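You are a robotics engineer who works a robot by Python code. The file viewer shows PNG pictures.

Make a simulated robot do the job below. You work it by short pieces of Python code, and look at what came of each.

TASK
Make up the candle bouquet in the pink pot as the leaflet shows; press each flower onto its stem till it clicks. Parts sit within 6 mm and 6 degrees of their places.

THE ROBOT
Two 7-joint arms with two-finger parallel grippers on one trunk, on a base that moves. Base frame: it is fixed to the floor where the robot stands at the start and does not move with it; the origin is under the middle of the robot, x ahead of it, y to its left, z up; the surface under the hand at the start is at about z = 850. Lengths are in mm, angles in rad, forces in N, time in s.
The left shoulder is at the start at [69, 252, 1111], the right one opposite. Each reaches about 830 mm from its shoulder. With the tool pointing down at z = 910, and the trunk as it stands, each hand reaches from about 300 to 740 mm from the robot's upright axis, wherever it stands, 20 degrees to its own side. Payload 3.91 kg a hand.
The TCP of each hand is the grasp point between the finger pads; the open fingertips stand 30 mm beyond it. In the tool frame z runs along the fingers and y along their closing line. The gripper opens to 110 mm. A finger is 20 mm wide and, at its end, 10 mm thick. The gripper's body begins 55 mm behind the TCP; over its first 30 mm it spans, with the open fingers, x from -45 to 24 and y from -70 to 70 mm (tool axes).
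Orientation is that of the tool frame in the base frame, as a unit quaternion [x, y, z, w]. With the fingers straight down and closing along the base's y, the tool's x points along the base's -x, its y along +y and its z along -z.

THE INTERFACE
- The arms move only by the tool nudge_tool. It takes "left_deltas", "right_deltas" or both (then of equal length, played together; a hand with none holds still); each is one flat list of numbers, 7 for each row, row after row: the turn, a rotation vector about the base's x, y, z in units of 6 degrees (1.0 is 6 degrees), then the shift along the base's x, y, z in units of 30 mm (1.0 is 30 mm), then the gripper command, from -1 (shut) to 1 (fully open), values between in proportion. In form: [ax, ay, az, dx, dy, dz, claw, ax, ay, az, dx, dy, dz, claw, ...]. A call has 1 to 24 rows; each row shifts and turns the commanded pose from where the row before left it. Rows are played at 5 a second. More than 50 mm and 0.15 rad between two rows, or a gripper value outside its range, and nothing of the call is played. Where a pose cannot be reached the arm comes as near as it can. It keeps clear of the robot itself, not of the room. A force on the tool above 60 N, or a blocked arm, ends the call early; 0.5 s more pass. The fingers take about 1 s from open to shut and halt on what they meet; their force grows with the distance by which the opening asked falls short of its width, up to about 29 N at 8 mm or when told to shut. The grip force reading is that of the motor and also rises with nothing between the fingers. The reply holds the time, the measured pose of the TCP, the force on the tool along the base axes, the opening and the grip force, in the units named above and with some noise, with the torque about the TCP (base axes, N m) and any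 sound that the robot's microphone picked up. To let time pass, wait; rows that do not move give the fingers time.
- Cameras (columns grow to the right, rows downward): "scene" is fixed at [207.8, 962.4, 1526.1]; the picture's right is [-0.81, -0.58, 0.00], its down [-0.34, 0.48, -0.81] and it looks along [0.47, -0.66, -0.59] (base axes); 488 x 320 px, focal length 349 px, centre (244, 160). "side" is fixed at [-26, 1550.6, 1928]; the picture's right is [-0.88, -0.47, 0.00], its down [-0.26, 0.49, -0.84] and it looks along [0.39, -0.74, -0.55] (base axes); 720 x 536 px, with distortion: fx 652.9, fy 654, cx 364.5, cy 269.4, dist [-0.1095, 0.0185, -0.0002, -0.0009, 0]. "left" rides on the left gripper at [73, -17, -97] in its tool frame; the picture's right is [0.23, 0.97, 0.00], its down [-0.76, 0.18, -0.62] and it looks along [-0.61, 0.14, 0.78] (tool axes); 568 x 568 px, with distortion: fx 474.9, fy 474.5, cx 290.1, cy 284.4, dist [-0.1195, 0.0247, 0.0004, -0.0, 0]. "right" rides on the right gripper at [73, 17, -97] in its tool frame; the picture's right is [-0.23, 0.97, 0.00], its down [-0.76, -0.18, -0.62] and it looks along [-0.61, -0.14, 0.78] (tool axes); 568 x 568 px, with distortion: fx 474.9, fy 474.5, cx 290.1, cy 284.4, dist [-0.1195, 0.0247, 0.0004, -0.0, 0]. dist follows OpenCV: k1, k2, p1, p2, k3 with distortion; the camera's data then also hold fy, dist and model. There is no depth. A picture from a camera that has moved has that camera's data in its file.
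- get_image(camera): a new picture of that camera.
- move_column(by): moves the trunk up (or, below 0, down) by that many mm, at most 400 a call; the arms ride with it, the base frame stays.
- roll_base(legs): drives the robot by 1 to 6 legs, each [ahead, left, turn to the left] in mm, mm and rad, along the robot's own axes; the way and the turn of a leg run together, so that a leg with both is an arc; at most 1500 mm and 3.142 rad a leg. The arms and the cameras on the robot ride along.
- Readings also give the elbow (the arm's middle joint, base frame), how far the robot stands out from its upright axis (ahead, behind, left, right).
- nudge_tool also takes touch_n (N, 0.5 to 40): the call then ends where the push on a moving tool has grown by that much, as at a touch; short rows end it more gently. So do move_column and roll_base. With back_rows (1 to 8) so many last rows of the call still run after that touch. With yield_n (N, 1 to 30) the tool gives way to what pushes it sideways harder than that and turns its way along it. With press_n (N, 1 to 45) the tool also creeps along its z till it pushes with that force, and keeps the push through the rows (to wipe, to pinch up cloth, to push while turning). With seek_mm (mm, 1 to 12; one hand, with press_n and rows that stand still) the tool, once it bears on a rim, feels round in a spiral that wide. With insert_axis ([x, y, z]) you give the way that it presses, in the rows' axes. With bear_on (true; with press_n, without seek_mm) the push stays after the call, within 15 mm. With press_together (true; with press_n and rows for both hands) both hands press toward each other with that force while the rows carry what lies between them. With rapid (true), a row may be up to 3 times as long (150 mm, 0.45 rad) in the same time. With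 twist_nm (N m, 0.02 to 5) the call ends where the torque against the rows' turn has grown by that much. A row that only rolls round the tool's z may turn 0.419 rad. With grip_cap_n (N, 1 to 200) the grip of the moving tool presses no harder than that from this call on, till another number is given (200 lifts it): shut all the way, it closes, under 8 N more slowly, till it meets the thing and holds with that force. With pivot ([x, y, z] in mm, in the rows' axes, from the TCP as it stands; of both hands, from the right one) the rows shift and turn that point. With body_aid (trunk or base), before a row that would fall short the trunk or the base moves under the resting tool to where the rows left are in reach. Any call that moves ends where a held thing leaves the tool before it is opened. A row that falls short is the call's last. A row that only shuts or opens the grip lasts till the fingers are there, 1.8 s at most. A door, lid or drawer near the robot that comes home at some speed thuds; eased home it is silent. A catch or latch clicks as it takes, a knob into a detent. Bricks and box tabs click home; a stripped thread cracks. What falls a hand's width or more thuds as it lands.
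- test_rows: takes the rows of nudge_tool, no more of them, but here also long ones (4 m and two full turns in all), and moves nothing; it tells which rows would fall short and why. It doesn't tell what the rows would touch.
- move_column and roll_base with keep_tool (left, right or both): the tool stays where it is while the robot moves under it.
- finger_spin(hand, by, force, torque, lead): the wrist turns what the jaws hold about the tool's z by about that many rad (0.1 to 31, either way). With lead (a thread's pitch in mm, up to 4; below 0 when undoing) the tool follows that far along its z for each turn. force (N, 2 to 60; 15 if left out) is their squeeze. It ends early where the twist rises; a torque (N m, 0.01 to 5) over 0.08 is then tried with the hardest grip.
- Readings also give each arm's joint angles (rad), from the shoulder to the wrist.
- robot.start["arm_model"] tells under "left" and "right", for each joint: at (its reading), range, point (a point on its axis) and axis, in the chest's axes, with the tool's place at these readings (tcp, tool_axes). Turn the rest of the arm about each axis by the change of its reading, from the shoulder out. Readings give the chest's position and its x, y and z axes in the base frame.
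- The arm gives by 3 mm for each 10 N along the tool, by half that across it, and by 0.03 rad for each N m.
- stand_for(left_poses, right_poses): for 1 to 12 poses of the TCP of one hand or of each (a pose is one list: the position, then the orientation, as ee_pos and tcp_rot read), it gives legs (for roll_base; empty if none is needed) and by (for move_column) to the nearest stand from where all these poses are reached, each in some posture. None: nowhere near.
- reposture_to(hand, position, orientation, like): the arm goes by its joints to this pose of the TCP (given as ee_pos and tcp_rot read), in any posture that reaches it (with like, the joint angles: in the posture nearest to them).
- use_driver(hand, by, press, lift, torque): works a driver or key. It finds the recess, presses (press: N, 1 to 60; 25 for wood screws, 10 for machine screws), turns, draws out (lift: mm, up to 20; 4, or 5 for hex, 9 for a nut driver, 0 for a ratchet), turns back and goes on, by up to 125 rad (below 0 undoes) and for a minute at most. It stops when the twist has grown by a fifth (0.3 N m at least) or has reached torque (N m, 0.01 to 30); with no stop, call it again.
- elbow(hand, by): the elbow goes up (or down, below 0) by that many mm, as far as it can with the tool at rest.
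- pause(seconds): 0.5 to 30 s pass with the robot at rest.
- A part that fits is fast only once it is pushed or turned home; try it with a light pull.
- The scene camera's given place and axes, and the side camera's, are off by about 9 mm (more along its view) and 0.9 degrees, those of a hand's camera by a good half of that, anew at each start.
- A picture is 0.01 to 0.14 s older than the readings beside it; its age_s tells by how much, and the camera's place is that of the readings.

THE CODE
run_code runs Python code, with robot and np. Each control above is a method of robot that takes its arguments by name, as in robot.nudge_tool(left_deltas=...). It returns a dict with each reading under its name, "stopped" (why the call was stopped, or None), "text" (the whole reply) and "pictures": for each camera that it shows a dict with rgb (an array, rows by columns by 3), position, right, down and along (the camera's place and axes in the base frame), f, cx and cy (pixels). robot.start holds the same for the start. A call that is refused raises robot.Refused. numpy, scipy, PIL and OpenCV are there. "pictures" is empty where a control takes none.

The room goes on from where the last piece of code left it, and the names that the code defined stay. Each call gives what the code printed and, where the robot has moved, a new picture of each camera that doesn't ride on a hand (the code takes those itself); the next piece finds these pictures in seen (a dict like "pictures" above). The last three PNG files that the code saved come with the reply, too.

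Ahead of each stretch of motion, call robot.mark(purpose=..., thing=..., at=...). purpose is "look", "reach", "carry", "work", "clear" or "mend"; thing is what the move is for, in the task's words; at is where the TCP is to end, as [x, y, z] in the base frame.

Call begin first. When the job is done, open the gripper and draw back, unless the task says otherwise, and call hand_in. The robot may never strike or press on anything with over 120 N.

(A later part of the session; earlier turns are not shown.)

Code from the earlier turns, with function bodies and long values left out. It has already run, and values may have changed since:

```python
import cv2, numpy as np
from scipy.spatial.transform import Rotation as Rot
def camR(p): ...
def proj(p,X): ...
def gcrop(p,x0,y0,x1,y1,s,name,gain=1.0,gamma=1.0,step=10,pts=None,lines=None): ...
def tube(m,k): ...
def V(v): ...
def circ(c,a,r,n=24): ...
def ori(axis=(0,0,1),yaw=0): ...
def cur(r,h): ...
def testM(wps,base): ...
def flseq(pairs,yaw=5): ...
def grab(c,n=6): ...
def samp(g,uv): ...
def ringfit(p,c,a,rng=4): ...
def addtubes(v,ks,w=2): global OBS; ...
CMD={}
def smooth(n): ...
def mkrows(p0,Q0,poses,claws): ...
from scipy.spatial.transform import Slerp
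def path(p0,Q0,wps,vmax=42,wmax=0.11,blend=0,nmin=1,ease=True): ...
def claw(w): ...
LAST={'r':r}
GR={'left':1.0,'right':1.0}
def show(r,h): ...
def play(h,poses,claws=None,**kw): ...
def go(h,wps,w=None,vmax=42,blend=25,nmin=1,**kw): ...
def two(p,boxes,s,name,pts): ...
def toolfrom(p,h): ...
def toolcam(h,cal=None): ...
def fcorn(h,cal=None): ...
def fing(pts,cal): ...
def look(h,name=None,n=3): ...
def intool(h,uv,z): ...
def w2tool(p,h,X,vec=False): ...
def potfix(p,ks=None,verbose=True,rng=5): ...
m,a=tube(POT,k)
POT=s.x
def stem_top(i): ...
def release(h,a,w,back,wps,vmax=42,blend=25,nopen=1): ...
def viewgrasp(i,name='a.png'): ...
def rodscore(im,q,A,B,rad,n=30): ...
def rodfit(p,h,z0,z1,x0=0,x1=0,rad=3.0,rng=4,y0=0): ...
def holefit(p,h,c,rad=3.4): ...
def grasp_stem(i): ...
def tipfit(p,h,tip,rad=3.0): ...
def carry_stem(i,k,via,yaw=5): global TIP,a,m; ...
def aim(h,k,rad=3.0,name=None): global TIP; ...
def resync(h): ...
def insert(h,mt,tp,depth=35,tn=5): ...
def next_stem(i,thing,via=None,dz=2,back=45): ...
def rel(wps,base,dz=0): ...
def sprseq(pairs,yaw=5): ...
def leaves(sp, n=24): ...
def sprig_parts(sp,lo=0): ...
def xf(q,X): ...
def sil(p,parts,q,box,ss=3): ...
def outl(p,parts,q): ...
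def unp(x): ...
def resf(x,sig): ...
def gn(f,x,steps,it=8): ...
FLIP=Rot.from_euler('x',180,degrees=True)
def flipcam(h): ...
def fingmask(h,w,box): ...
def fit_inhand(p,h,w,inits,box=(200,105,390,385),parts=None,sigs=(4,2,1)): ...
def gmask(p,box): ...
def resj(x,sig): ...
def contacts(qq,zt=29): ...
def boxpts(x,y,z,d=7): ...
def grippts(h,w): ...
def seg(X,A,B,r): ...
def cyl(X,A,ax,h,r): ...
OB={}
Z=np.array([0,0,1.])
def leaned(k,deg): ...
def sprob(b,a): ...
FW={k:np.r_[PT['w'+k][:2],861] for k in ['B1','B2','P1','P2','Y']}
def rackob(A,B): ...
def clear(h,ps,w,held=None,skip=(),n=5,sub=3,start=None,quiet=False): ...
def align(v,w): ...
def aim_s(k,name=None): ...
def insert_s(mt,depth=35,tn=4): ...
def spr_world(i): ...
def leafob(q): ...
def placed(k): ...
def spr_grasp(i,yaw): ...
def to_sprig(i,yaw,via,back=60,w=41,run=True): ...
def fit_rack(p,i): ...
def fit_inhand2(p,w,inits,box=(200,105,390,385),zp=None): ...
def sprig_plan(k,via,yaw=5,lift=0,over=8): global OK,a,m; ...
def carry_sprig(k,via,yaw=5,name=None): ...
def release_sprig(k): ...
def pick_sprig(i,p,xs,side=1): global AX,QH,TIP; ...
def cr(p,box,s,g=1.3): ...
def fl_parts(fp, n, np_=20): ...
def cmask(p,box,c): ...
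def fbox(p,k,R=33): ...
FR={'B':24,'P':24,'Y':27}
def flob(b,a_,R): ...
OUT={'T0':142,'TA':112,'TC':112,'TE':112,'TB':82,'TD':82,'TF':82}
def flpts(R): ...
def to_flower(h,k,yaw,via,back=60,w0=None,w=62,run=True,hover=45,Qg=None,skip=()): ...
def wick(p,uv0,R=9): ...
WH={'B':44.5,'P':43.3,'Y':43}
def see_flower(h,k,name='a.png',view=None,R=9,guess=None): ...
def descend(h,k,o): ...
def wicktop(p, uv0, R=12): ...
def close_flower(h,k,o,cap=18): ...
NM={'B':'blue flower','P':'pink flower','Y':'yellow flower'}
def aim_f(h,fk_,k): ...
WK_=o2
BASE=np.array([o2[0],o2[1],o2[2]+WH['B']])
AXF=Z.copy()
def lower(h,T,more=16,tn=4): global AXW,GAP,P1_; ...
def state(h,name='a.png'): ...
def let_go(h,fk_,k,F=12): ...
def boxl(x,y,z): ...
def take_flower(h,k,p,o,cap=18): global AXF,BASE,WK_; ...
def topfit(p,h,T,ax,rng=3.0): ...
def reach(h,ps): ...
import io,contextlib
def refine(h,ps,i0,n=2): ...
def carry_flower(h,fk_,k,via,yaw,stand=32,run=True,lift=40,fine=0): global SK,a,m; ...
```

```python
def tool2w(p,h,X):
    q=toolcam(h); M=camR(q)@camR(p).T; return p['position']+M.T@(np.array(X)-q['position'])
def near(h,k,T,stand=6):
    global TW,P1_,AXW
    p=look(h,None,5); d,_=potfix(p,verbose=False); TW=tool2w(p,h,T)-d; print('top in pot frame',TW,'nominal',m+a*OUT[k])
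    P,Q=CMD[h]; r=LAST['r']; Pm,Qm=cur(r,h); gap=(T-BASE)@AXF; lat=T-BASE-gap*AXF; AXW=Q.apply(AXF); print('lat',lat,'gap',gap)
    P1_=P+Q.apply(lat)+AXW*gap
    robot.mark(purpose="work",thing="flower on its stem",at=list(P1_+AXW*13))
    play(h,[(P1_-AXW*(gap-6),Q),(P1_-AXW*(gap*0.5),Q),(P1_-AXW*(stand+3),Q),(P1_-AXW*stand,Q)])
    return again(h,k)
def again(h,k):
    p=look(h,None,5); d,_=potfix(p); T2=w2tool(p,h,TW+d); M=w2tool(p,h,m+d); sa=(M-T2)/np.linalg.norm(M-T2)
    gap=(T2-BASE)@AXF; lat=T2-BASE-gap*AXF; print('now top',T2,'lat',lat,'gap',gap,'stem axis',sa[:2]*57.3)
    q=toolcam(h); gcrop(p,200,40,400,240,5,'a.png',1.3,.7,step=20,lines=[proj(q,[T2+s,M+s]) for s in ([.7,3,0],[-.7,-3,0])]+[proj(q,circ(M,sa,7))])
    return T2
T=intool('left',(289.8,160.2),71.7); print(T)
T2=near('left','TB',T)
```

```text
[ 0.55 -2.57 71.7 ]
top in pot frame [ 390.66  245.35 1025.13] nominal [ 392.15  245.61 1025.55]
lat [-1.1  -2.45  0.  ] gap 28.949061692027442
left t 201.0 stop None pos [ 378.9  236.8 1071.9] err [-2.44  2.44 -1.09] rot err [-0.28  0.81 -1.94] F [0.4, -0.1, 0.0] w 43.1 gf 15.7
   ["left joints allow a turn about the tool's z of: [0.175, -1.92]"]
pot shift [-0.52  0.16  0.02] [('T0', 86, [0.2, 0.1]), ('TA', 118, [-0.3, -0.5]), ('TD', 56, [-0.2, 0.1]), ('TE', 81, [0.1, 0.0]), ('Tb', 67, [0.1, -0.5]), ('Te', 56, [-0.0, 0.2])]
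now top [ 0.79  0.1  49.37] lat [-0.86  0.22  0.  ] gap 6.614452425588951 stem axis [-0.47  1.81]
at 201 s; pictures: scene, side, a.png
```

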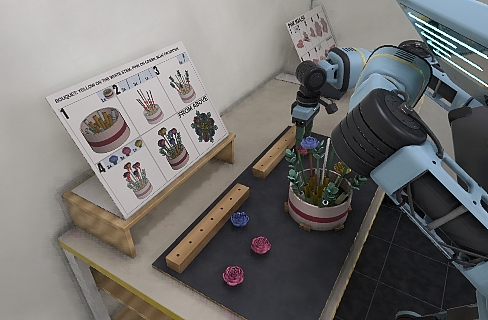

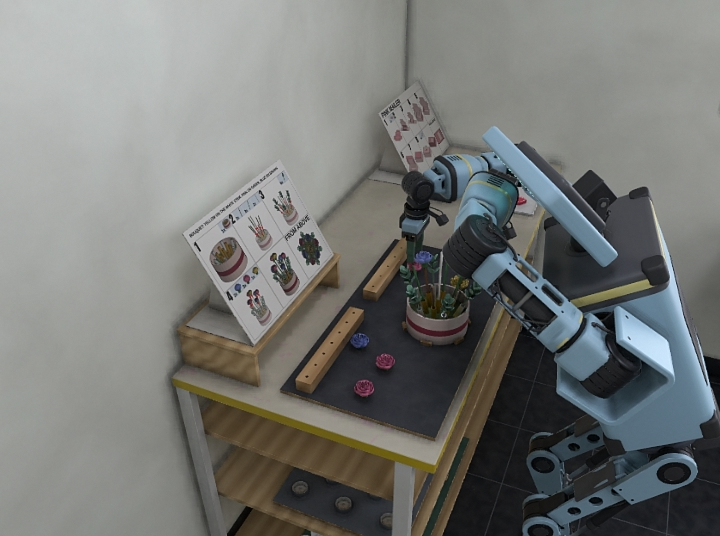

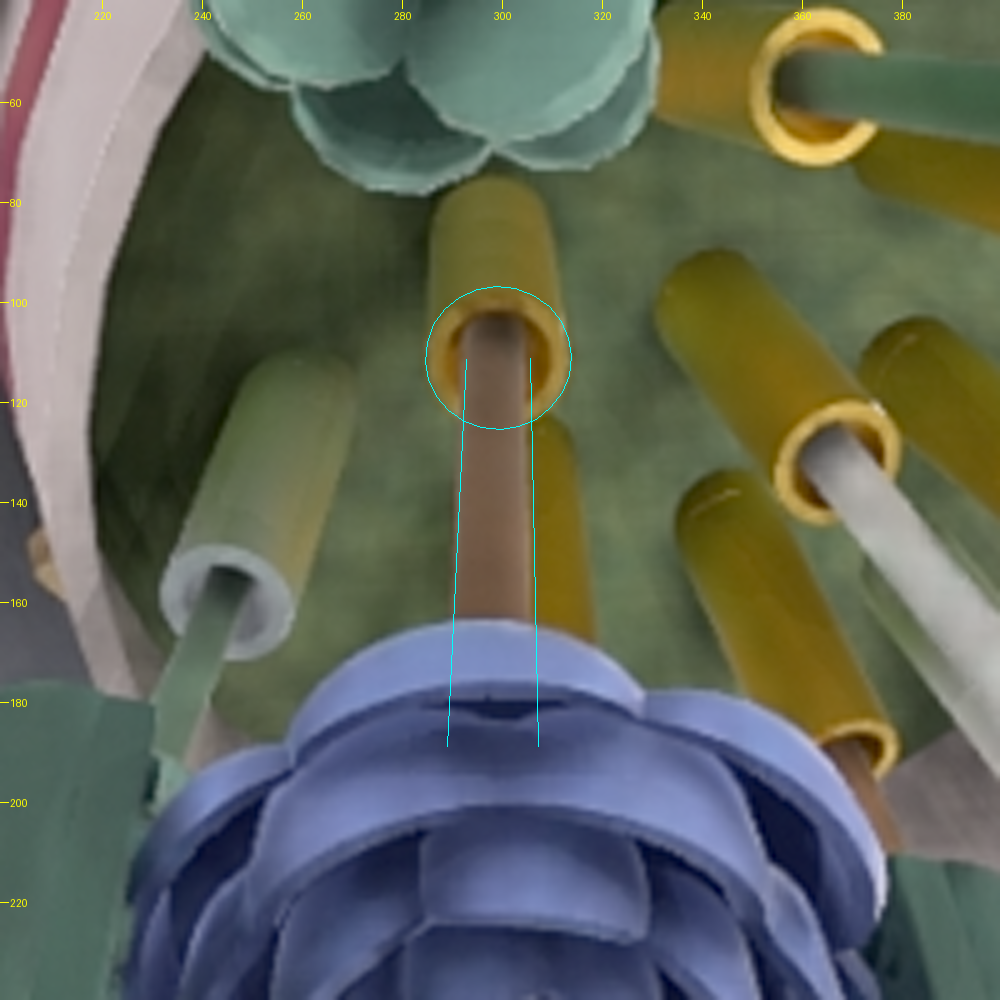

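```python
def engage(h,fk_,k,T2,F=12):
    global P1_,AXW
    resync(h); P=CMD[h][0]; Qm=toolfrom(grab(h,1),h)[1]; Qm=Slerp([0,1],Rot.concatenate([Qm,cur(LAST['r'],h)[1]]))(0.5); CMD[h]=(P,Qm)
    Qn=align(Qm.apply(AXF),-a)*Qm; AXW=-a
    P1_=P+Qm.apply(T2)-Qn.apply(BASE); gap=(T2-BASE)@AXF
    robot.mark(purpose="work",thing=NM[fk_[0]],at=list(P1_+AXW*13))
    r=play(h,[(P1_+AXW*s,Qn) for s in (-max(gap-2,3),-2,0.5,2.5)])
    r=play(h,[CMD[h]]*8,press_n=F); snap='snap' in r['text']
    CMD[h]=(CMD[h][0],Qn); p=state(h); d,_=potfix(p,verbose=False); M=w2tool(p,h,m+d); print('mouth',M,'socket depth',OUT[k]-(M-BASE)@AXF,'snap',snap)
    return snap
snap=engage('left','B1','TB',T2)
```

```text
left t 202.0 stop None pos [ 382.4  237.9 1066.4] err [0.61 0.26 2.9 ] rot err [-0.71  0.52 -0.07] F [0.3, 0.2, 0.4] w 43.1 gf 16.0
   ["left joints allow a turn about the tool's z of: [0.175, -2.094]"]
left t 203.8 stop None pos [ 385.4  239.7 1054.9] err [ 3.61  2.06 -8.6 ] rot err [-0.73  0.18 -0.2 ] F [-1.7, -1.6, 12.0] w 42.8 gf 15.8
   ["left joints allow a turn about the tool's z of: [0.0, -1.745]", 'heard: snap']
engaged 11.94725801565736 wick [ 1.41 -0.09 -1.75] was [ 1.65 -0.12 -1.75] [302.51 282.24] M [0.09, -0.06, 0.01]
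mouth [  1.43   2.26 111.27] socket depth 13.483024080390294 snap True
at 204 s; pictures: scene, side, a.png
```

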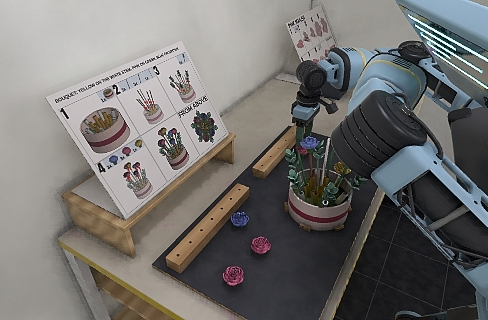

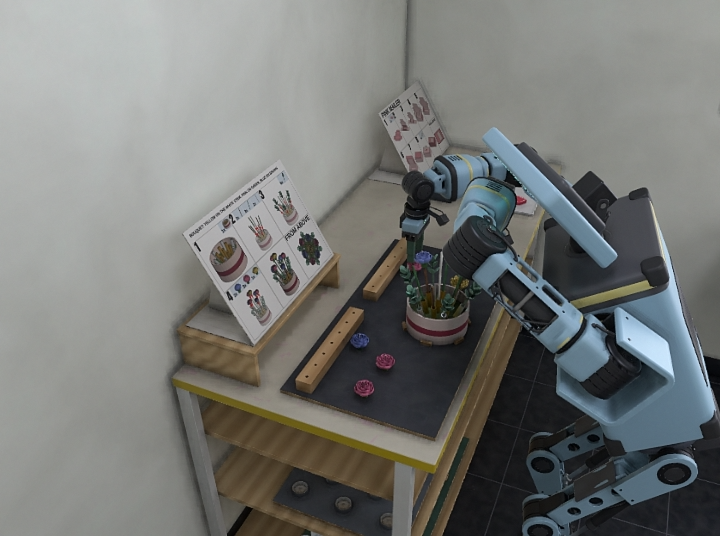

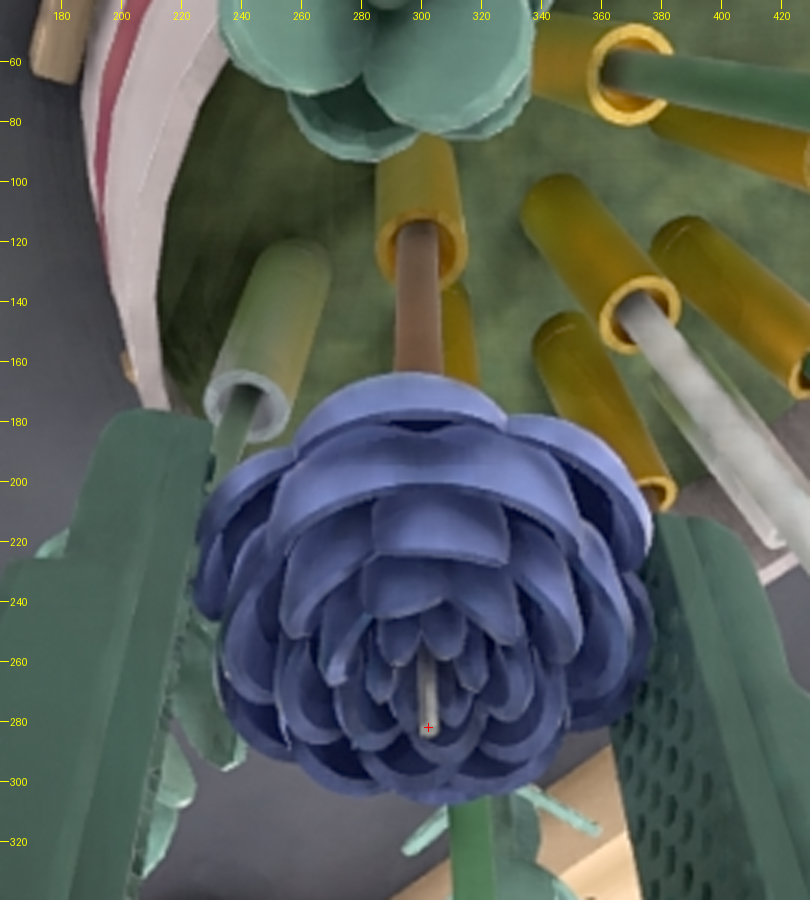

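```python
def let_go(h,fk_,k,F=12):
    P,Q=CMD[h]; ax=Q.apply(AXF); CMD[h]=(P+ax*0.5*F,Q)
    robot.mark(purpose="clear",thing=NM[fk_[0]],at=list(P-ax*50))
    play(h,[(P,Q),(P,Q)],[-1,claw(2*FR[fk_[0]]+6)])
    p=look(h,None,4); q=toolcam(h); u=wicktop(p,proj(q,WK_)[0],16); print('after release wick',intool(h,u,WK_[2]),'was',WK_)
    gcrop(p,160,40,430,340,3,'c.png',1.3,.75,step=20,pts=[u])
    OB['on'+k]=flob(m+tube(POT,k)[1]*(OUT[k]-13),leaned(k,1)[1],FR[fk_[0]]-1)
let_go('left','B1','TB'); resync('left'); CMD['left']=(CMD['left'][0],cur(LAST['r'],'left')[1])
r=to_flower('left','B2',5,[(385,262,1112,.2),(400,340,1115,.5),(500,430,1090,.9),(565,452,1020,1)],back=36,skip=['onTB'])
if r: p,o=see_flower('left','B2',view='left9')
```

```text
left t 204.6 stop None pos [ 385.   239.6 1054.5] err [-0.4 -0.1 -0.4] rot err [-0.69  0.28 -0.19] F [-1.0, 0.2, -0.1] w 53.7 gf 0.0
   ["left joints allow a turn about the tool's z of: [0.175, -1.92]"]
after release wick [ 0.74 -0.95 -1.75] was [ 1.65 -0.12 -1.75]
clear [('finger-spTb', 19.3, 0), ('finger-stemT0', 20.5, 2), ('finger-stemTB', 23.7, 0)]
clear [('finger-onTB', 18.3, 0), ('finger-stemT0', 21.4, 0), ('finger-fB2', 23.0, 11)]
clear [('finger-fB2', 7.1, 0), ('cam-spTe', 22.0, 0), ('finger-rackL', 27.5, 0)]
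reach 16 every row is in reach
left t 208.2 stop None pos [577.  455.4 949.2] err [ 0.54  0.88 -0.8 ] rot err [-0.01  0.34 -0.3 ] F [-0.6, -0.8, -0.4] w 61.9 gf 0.0
   ["left joints allow a turn about the tool's z of: [3.665, -2.269]"]
wick pred [ 0.1  -2.03 45.43] seen [-0.5  -2.16 45.43] [290.93 196.51]
at 208 s; pictures: scene, side, c.png, a.png
```

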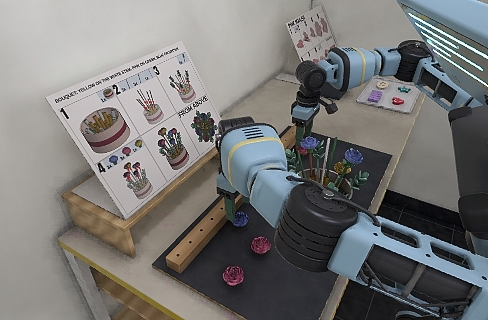

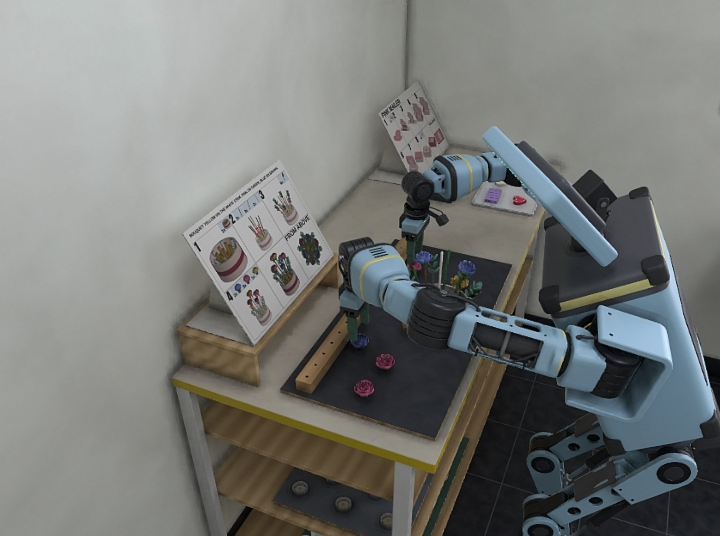

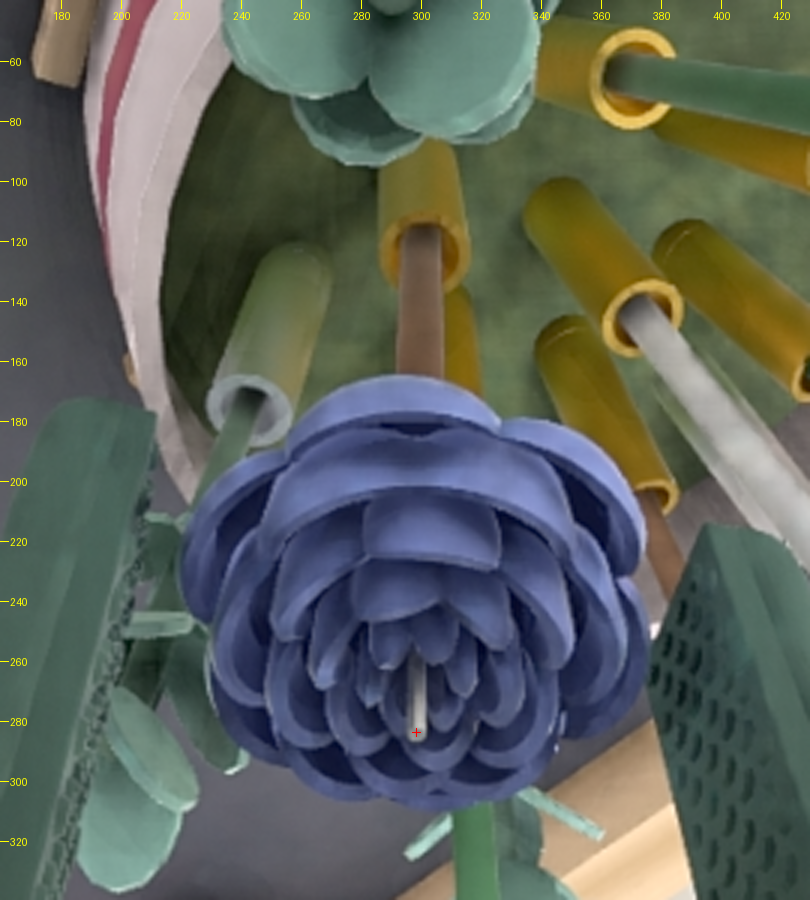

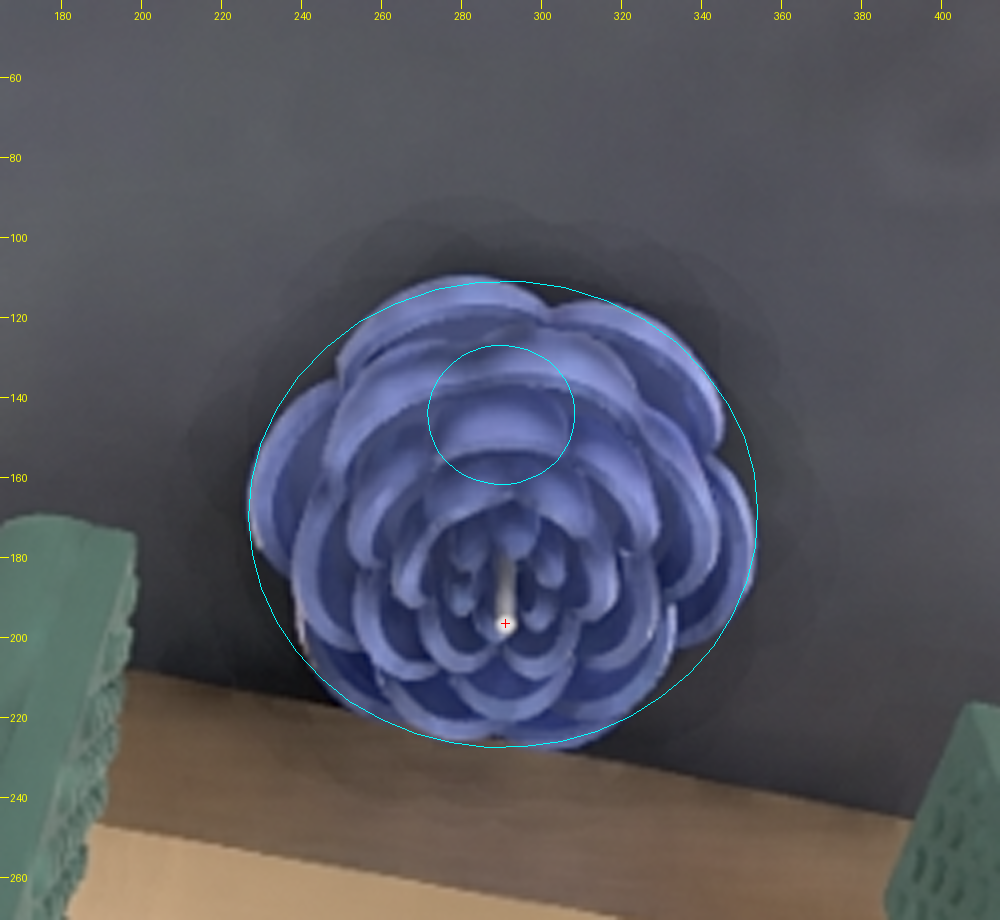

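```python
p=take_flower('left','B2',p,o)
import shutil; shutil.copy('b.png','c.png'); resync('left')
if 42<LAST['r']['left_grip_width']<45 and carry_flower('left','B2','TF',[(565,462,970,0),(500,425,1058,.6)],5,stand=33): T,sa=aim_f('left','B2','TF')
```

```text
left t 209.5 stop None pos [576.2 453.5 904.3] err [-1.38 -0.46  0.17] rot err [-0.01  0.23 -0.07] F [-0.2, 0.5, 0.1] w 61.9 gf 0.0
   ["left joints allow a turn about the tool's z of: [3.665, -2.269]"]
wick pred [-0.39  1.59 -0.68] seen [-0.87  1.52 -0.68] [306.36 287.43]
before closing [-0.87  1.45 -0.68]
left t 210.1 stop None pos [577.  453.3 903.2] err [-0.45 -2.1  -0.93] rot err [-0.01  0.23 -0.07] F [-0.4, -0.5, 0.0] w 52.8 gf 0.1
   ["left joints allow a turn about the tool's z of: [3.665, -2.269]"]
left t 210.9 stop None pos [577.  453.2 903.4] err [-0.45 -2.2  -0.73] rot err [-0.01  0.23 -0.07] F [0.6, 0.1, 0.2] w 43.3 gf 15.6
   ["left joints allow a turn about the tool's z of: [3.665, -2.269]"]
after closing wick [-0.87  0.26 -0.68] [301.6  286.62]
tcp over mat 42.89986583353357
base [-0.14  0.06 42.9 ]
clear [('held-rackL', 12.7, 0), ('cam-spTe', 21.4, 1), ('finger-rackL', 26.7, 1), ('held-stemTF', 32.8, 11)]
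clear [('held-spTf', 16.6, 0), ('held-spTe', 16.6, 0), ('finger-spTf', 21.0, 0)]
reach 13 every row is in reach
left t 213.8 stop None pos [ 435.4  362.2 1097. ] err [-0.34  0.63 -1.61] rot err [-0.1   0.44 -0.09] F [0.7, -0.8, -0.3] w 43.3 gf 15.9
   ["left joints allow a turn about the tool's z of: [4.363, -2.094]"]
pot shift [-0.66  1.65  0.52] [('T0', 69, [0.1, 0.2]), ('TA', 176, [-0.1, -0.2]), ('TD', 70, [-0.0, -0.0]), ('TE', 75, [-0.1, 0.0]), ('TF', 90, [-0.1, 0.4]), ('Td', 59, [0.1, -0.2]), ('Te', 91, [0.1, 0.0])]
wick now [-0.09 -0.02 -1.6 ] was [-0.14  0.06 -1.6 ]
top pred [-0.77 -1.1  75.99] seen [-3.06  1.17 75.97] 38 stem axis deg [ 1.11 -1.65] base [-0.14  0.06 42.9 ]
at 214 s; pictures: scene, side, c.png, a.png, b.png
```

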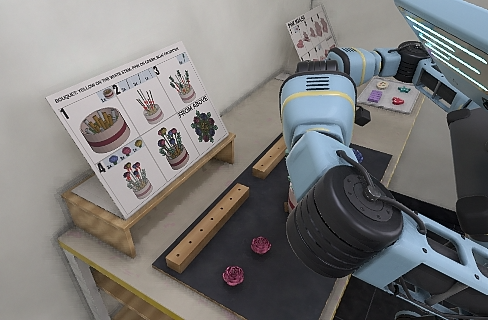

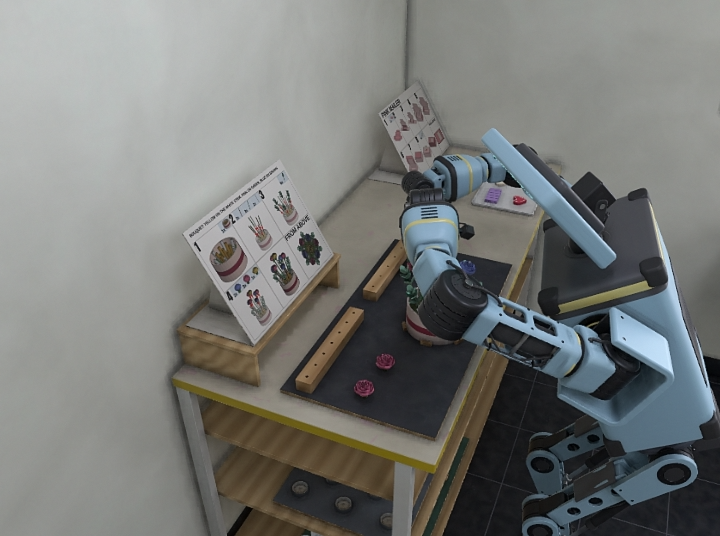

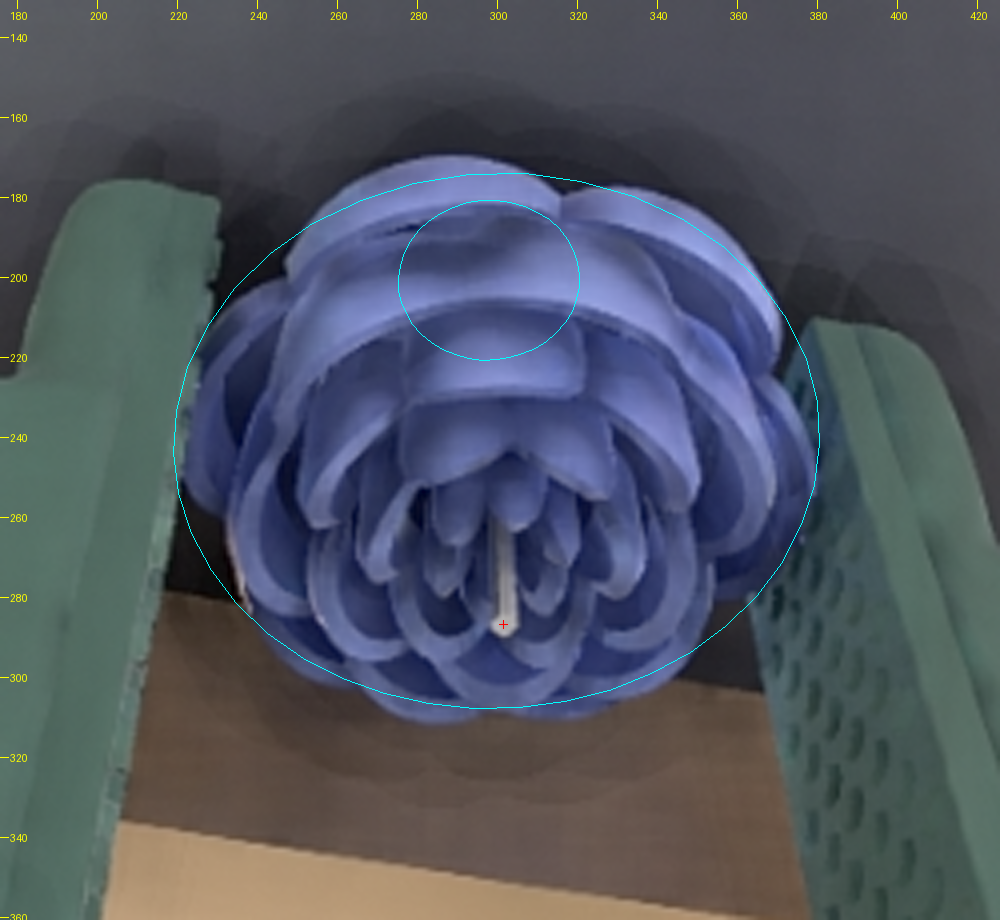

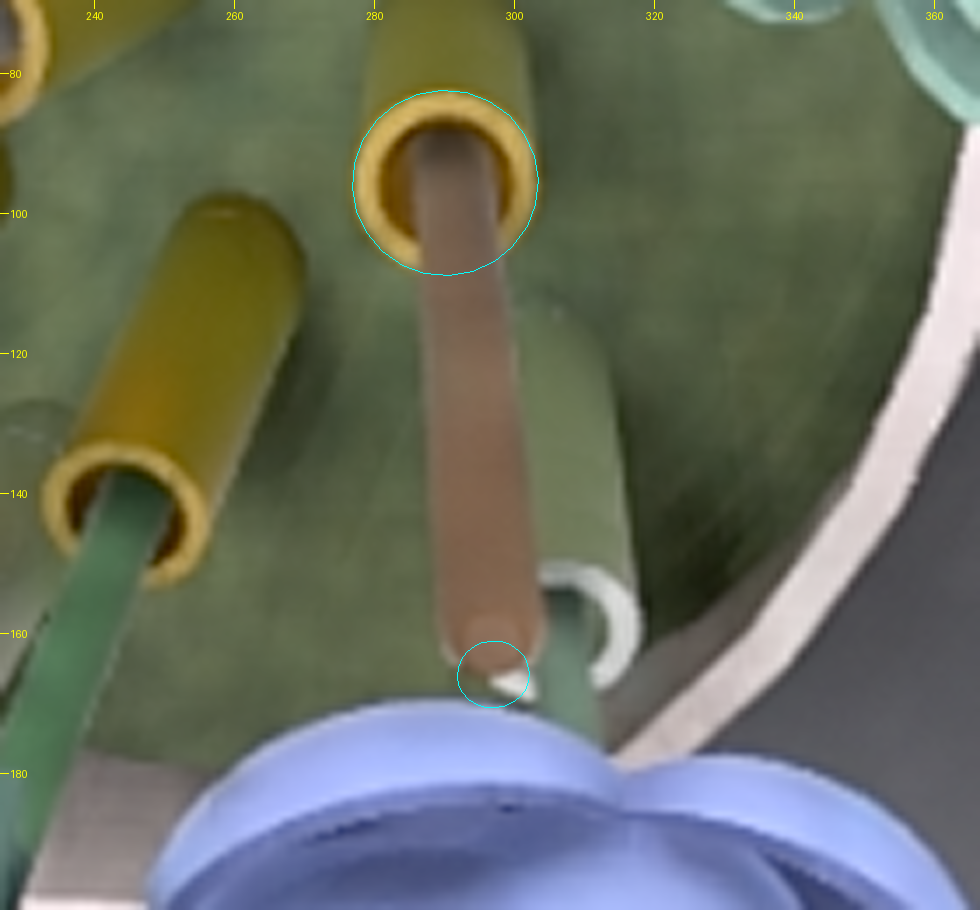

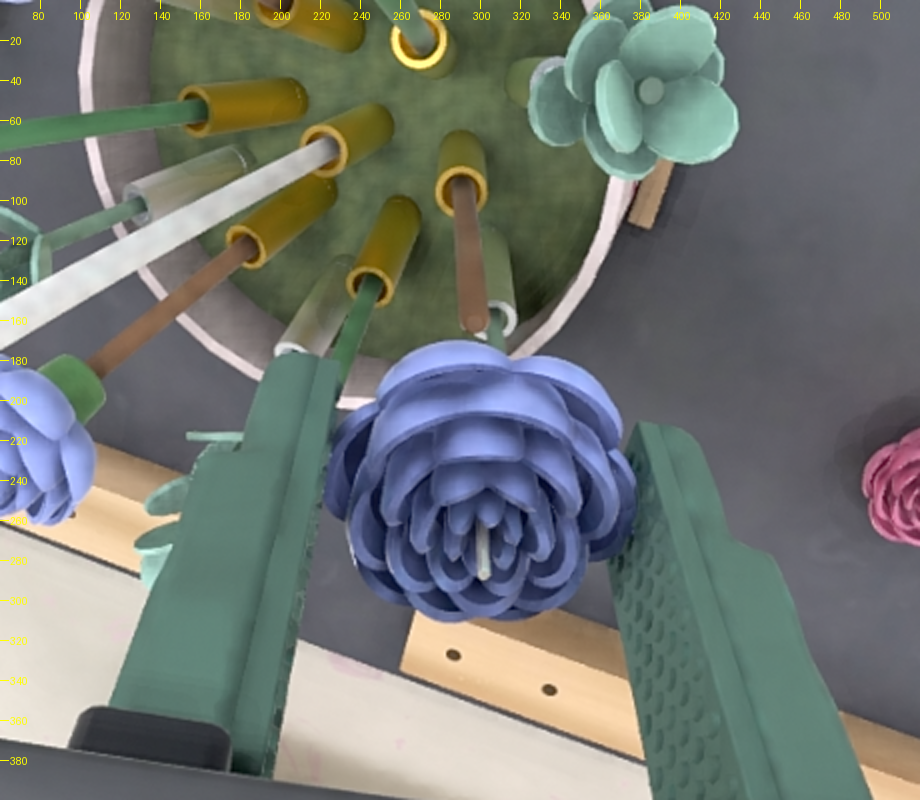

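```python
T=intool('left',(296.7,162.1),76.0); print(T)
resync('left'); T2=near('left','TF',T); shutil.copy('a.png','b.png')
lat=np.linalg.norm((T2-BASE)[:2])
if lat<3.5: snap=engage('left','B2','TF',T2)
```

```text
[-1.52  0.67 76.  ]
top in pot frame [ 438.12  342.82 1025.06] nominal [ 437.52  341.06 1025.55]
lat [-1.38  0.61  0.  ] gap 33.10013416646643
left t 214.9 stop None pos [ 436.3  355.1 1071.4] err [-0.82 -1.5  -0.32] rot err [0.13 0.36 0.04] F [0.3, 0.0, 0.0] w 43.3 gf 16.0
   ["left joints allow a turn about the tool's z of: [4.363, -2.094]"]
pot shift [ 0.3   0.42 -0.05] [('T0', 62, [0.1, 0.5]), ('TA', 174, [-0.2, -0.3]), ('TD', 68, [0.0, -0.2]), ('TE', 68, [-0.0, 0.0]), ('TF', 77, [0.0, 0.7])]
now top [-0.55  0.71 49.24] lat [-0.41  0.65  0.  ] gap 6.339668428374182 stem axis [ 0.03 -1.34]
left t 216.0 stop None pos [ 437.2  354.7 1062.9] err [ 0.22  0.9  -0.39] rot err [-0.09 -0.14 -0.02] F [0.1, -0.1, -1.3] w 43.3 gf 15.6
   ["left joints allow a turn about the tool's z of: [4.189, -2.094]"]
left t 217.8 stop None pos [ 437.   351.5 1053.8] err [ 0.02 -2.3  -9.49] rot err [-0.53 -0.54 -0.2 ] F [-0.4, 2.7, 11.6] w 43.3 gf 15.6
   ["left joints allow a turn about the tool's z of: [4.189, -2.269]", 'heard: snap']
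engaged 12.784334809092952 wick [-0.5   0.08 -1.6 ] was [-0.14  0.06 -1.6 ] [301.35 287.71] M [-0.08, 0.02, 0.01]
mouth [  1.88  -0.55 110.62] socket depth 14.27641839491801 snap True
at 218 s; pictures: scene, side, b.png, a.png
```

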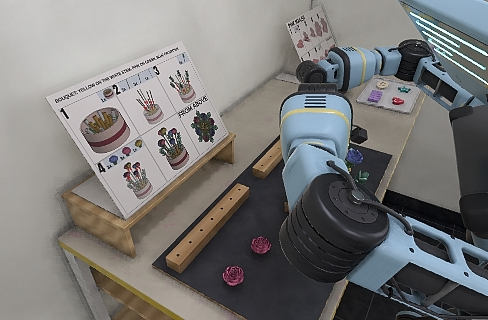

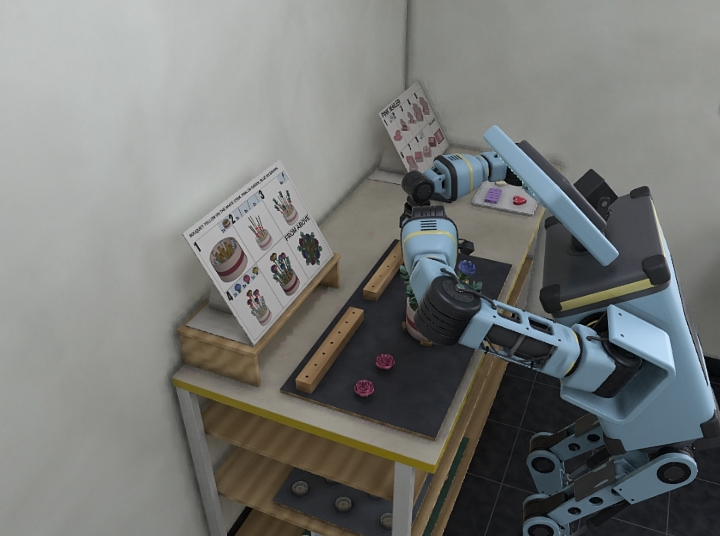

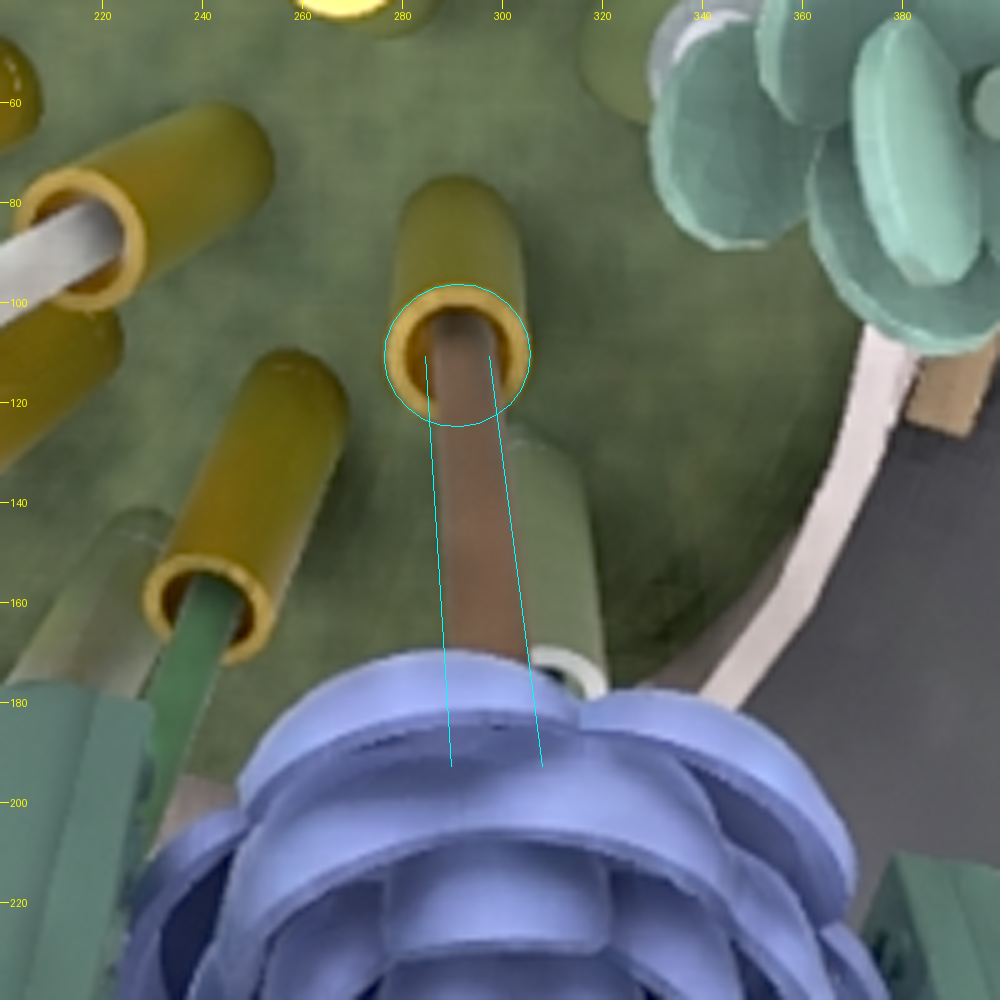

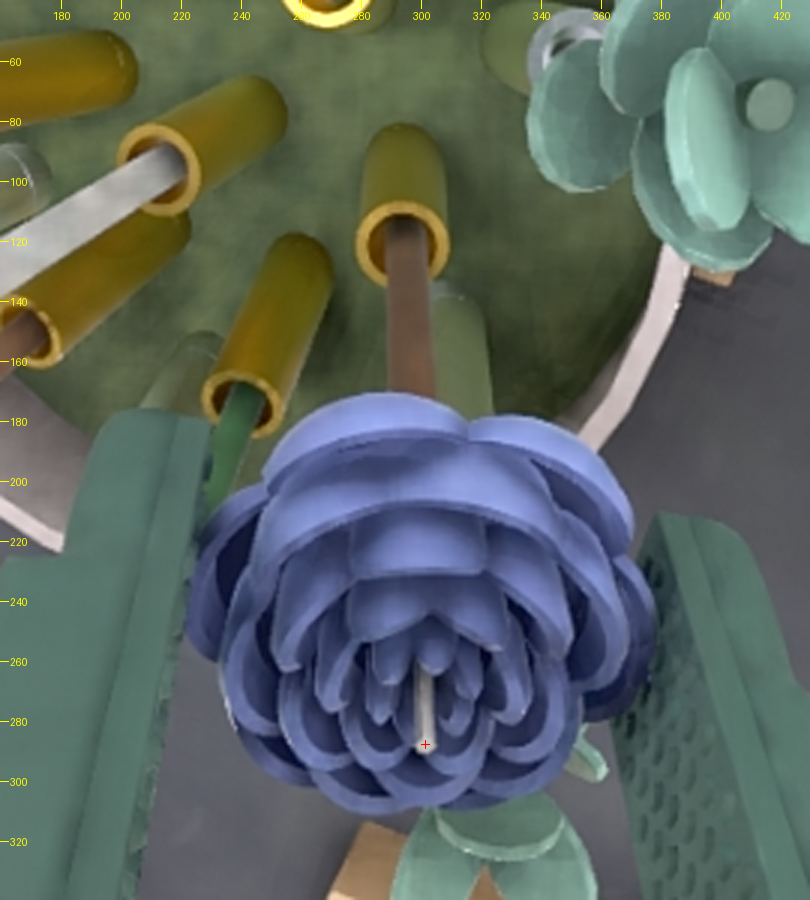

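```python
let_go('left','B2','TF'); resync('left')
def petal_az(p,k,n,ctr=None,hz=26,rad=(15,30)):
    c=(FW[k] if ctr is None else ctr)+Z*hz; th=np.radians(np.arange(0,360,2)); rs=np.arange(rad[0],rad[1],.2)
    M=cmask(p,(0,0,568,568),k[0]); R=[]
    for t in th:
        v=samp(M,proj(p,c+np.outer(rs,[np.cos(t),np.sin(t),0]))); i=np.nonzero(v>.5)[0]; R.append(rs[i.max()] if len(i) else rad[0])
    R=np.array(R); to=p['position']-c; w=0.3+0.7*(np.cos(th-np.arctan2(to[1],to[0]))>-0.3)
    A=np.stack([np.ones_like(th),np.cos(th),np.sin(th),np.cos(2*th),np.sin(2*th),np.cos(n*th),np.sin(n*th)],1); x=np.linalg.lstsq(A*w[:,None],R*w,rcond=None)[0]
    return (np.degrees(np.arctan2(x[6],x[5]))/n)%(360/n),np.hypot(x[5],x[6]),x[0]
for k,vs_,n in [('P1',['left0','left1'],5),('P2',['left0','left1','left6'],5),('P3',['right0','right3','right8'],5),('Y',['right0','right1'],9),('Y',['right0'],8)]:
    print(k,[np.round(petal_az(V(v),k,n),1) for v in vs_])
az=np.mean([petal_az(V(v),'P1',5)[0] for v in ['left0','left1']]); yaw=(az+8)%36-8; print('yaw',yaw)
r=to_flower('left','P1',yaw,[(470,450,1085,.7)],back=45,skip=['onTF'])
if r: p,o=see_flower('left','P1',view='left10'); print(petal_az(p,'P1',5,tool2w(p,'left',o)-Z*WH['P']))
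```

```text
left t 218.7 stop None pos [ 436.4  351.7 1053.2] err [-0.6  0.2 -0.6] rot err [-0.08 -0.05 -0.15] F [-0.1, 0.2, -0.2] w 54.6 gf 0.1
   ["left joints allow a turn about the tool's z of: [4.189, -2.269]"]
after release wick [-0.17  0.32 -1.6 ] was [-0.14  0.06 -1.6 ]
P1 [array([61.3,  1.2, 23. ]), array([61.,  1., 23.])]
P2 [array([41.8,  1. , 23.8]), array([41. ,  1.2, 22.9]), array([42.7,  1.2, 22.6])]
P3 [array([10.6,  1.1, 23.6]), array([10.3,  1.2, 22.9]), array([ 9.3,  1.1, 22.5])]
Y [array([17.6,  0.5, 25.3]), array([ 9.4,  0.7, 26. ])]
Y [array([39.9,  1.3, 25.4])]
yaw 25.14978281611576
clear [('finger-stemTF', 22.6, 0), ('finger-spTe', 24.8, 0), ('finger-spTf', 25.0, 0)]
clear [('finger-onTF', 18.6, 0), ('finger-fP1', 23.0, 6), ('finger-spTe', 36.8, 2)]
clear [('finger-fP1', 7.1, 0), ('finger-fP2', 35.3, 0), ('body-spTe', 39.9, 0)]
reach 11 every row is in reach
left t 221.2 stop None pos [487.8 495.  949.5] err [ 0.77  0.32 -0.5 ] rot err [ 0.1  -0.45 -0.19] F [1.0, -0.2, -0.3] w 62.3 gf 0.1
   ["left joints allow a turn about the tool's z of: [4.363, -1.745]"]
wick pred [ 1.55  0.61 45.42] seen [ 0.7   0.91 45.42] [300.77 195.18]
(np.float64(61.58964875614431), np.float64(1.1688487983557874), np.float64(22.57793461395268))
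at 221 s; pictures: scene, side, c.png, a.png
```

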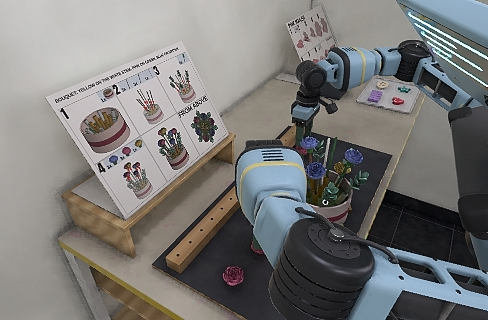

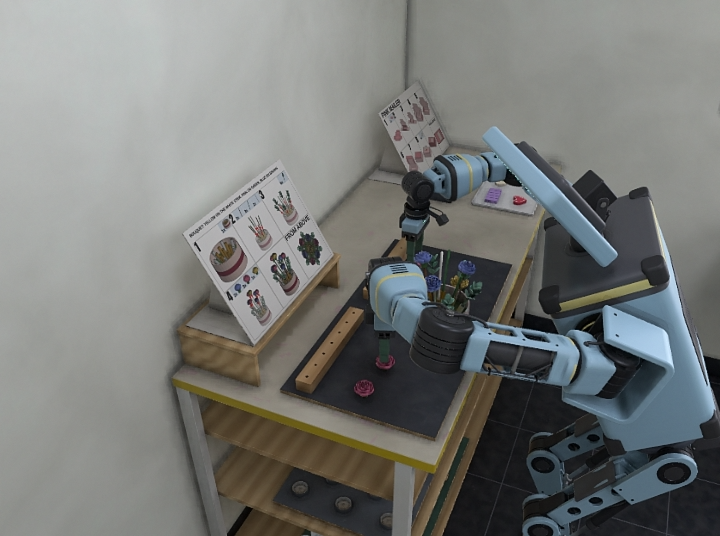

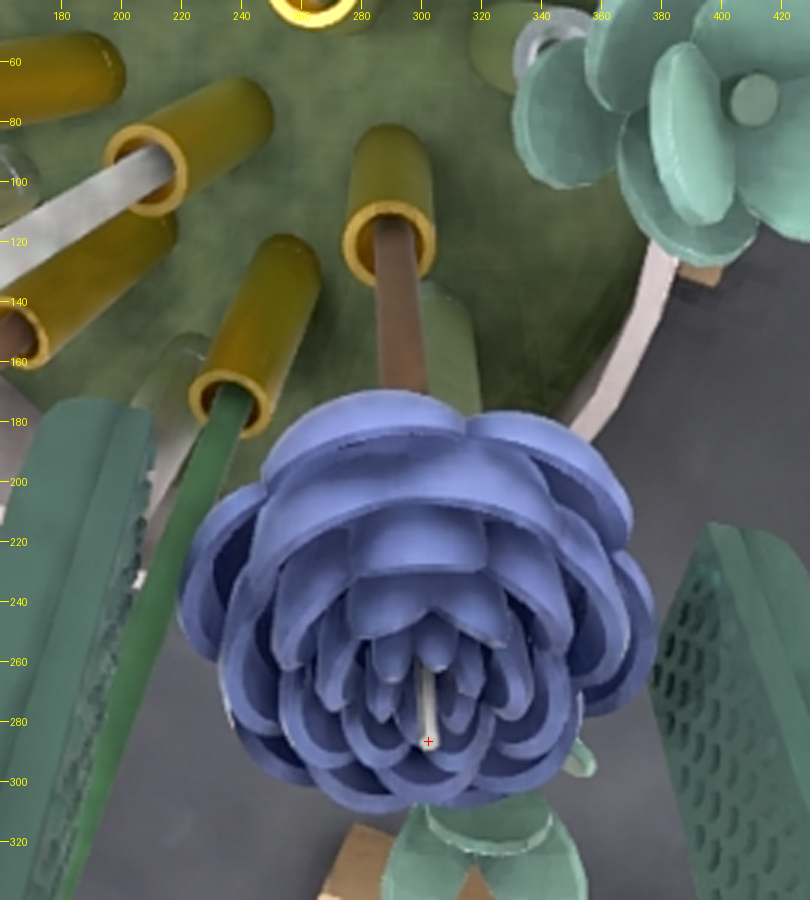

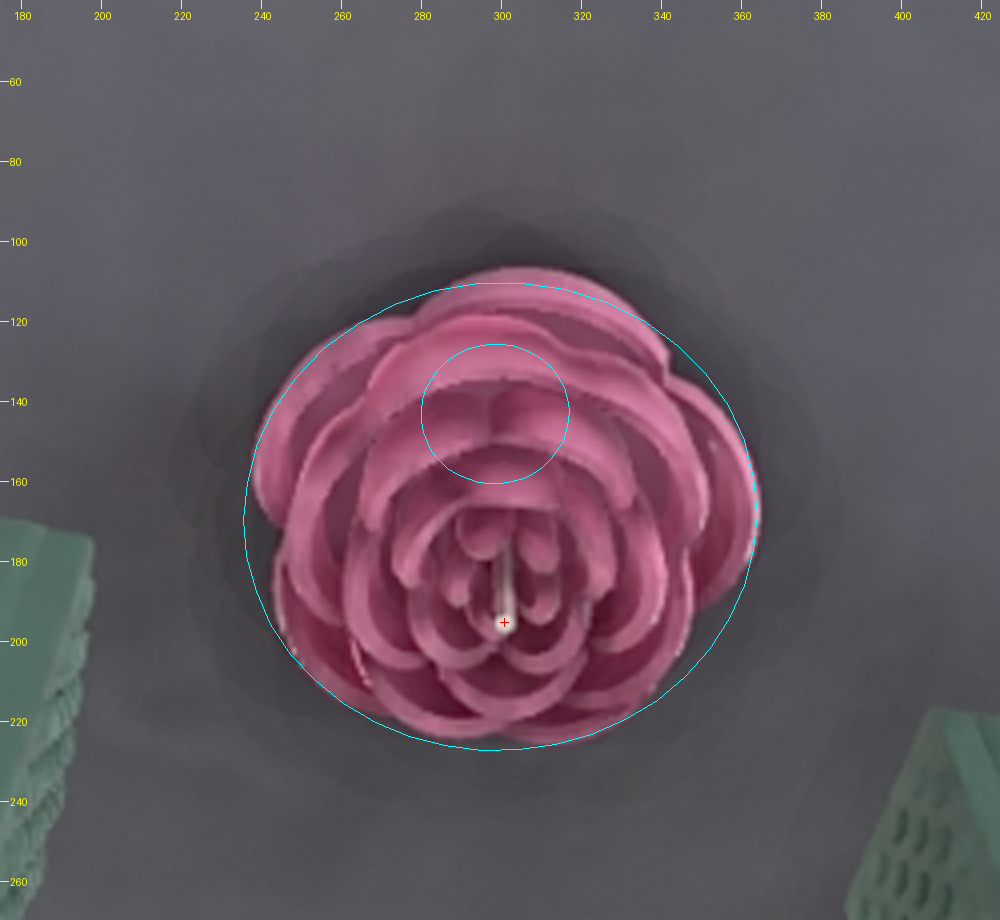

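```python
for k in ['T0','TA','TC','TE','TB','TD','TF']:
    mm_,aa_=tube(POT,k); print(k,mm_,aa_,mm_+aa_*OUT[k])
```

```text
T0 [442.39 280.23 947.97] [0. 0. 1.] [ 442.39  280.23 1089.97]
TA [407.43 296.85 946.64] [-0.24  0.11  0.97] [ 381.1   309.37 1054.78]
TC [445.47 241.64 946.64] [ 0.02 -0.26  0.97] [ 447.8   212.59 1054.78]
TE [474.26 302.2  946.64] [0.21 0.15 0.97] [ 498.26  318.74 1054.78]
TB [410.51 258.26 946.64] [-0.21 -0.15  0.97] [ 392.94  246.15 1025.82]
TD [477.35 263.61 946.64] [ 0.24 -0.11  0.97] [ 496.62  254.45 1025.82]
TF [439.3  318.82 946.64] [-0.02  0.26  0.97] [ 437.6   340.09 1025.82]
at 221 s; pictures: none, as the robot has not moved
```

```python
p=take_flower('left','P1',p,o); resync('left')
```

```text
left t 222.5 stop None pos [486.7 494.  904.8] err [-0.45 -1.47 -0.09] rot err [ 0.1  -0.45 -0.19] F [-0.5, -0.4, 0.3] w 62.3 gf 0.0
   ["left joints allow a turn about the tool's z of: [4.363, -1.92]"]
wick pred [-1.14  0.76  0.47] seen [-0.79 -0.18  0.47] [299.9  283.27]
before closing [-0.83 -0.17  0.47]
left t 223.7 stop None pos [486.7 493.9 904.9] err [-0.45 -1.57  0.01] rot err [ 0.1  -0.45 -0.19] F [0.9, -0.4, 0.5] w 42.4 gf 16.2
   ["left joints allow a turn about the tool's z of: [4.363, -1.92]"]
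after closing wick [-0.76  0.29  0.47] [301.68 283.5 ]
tcp over mat 43.84521460620499
base [-0.82  0.31 43.85]
at 224 s; pictures: scene, side, a.png, b.png
```

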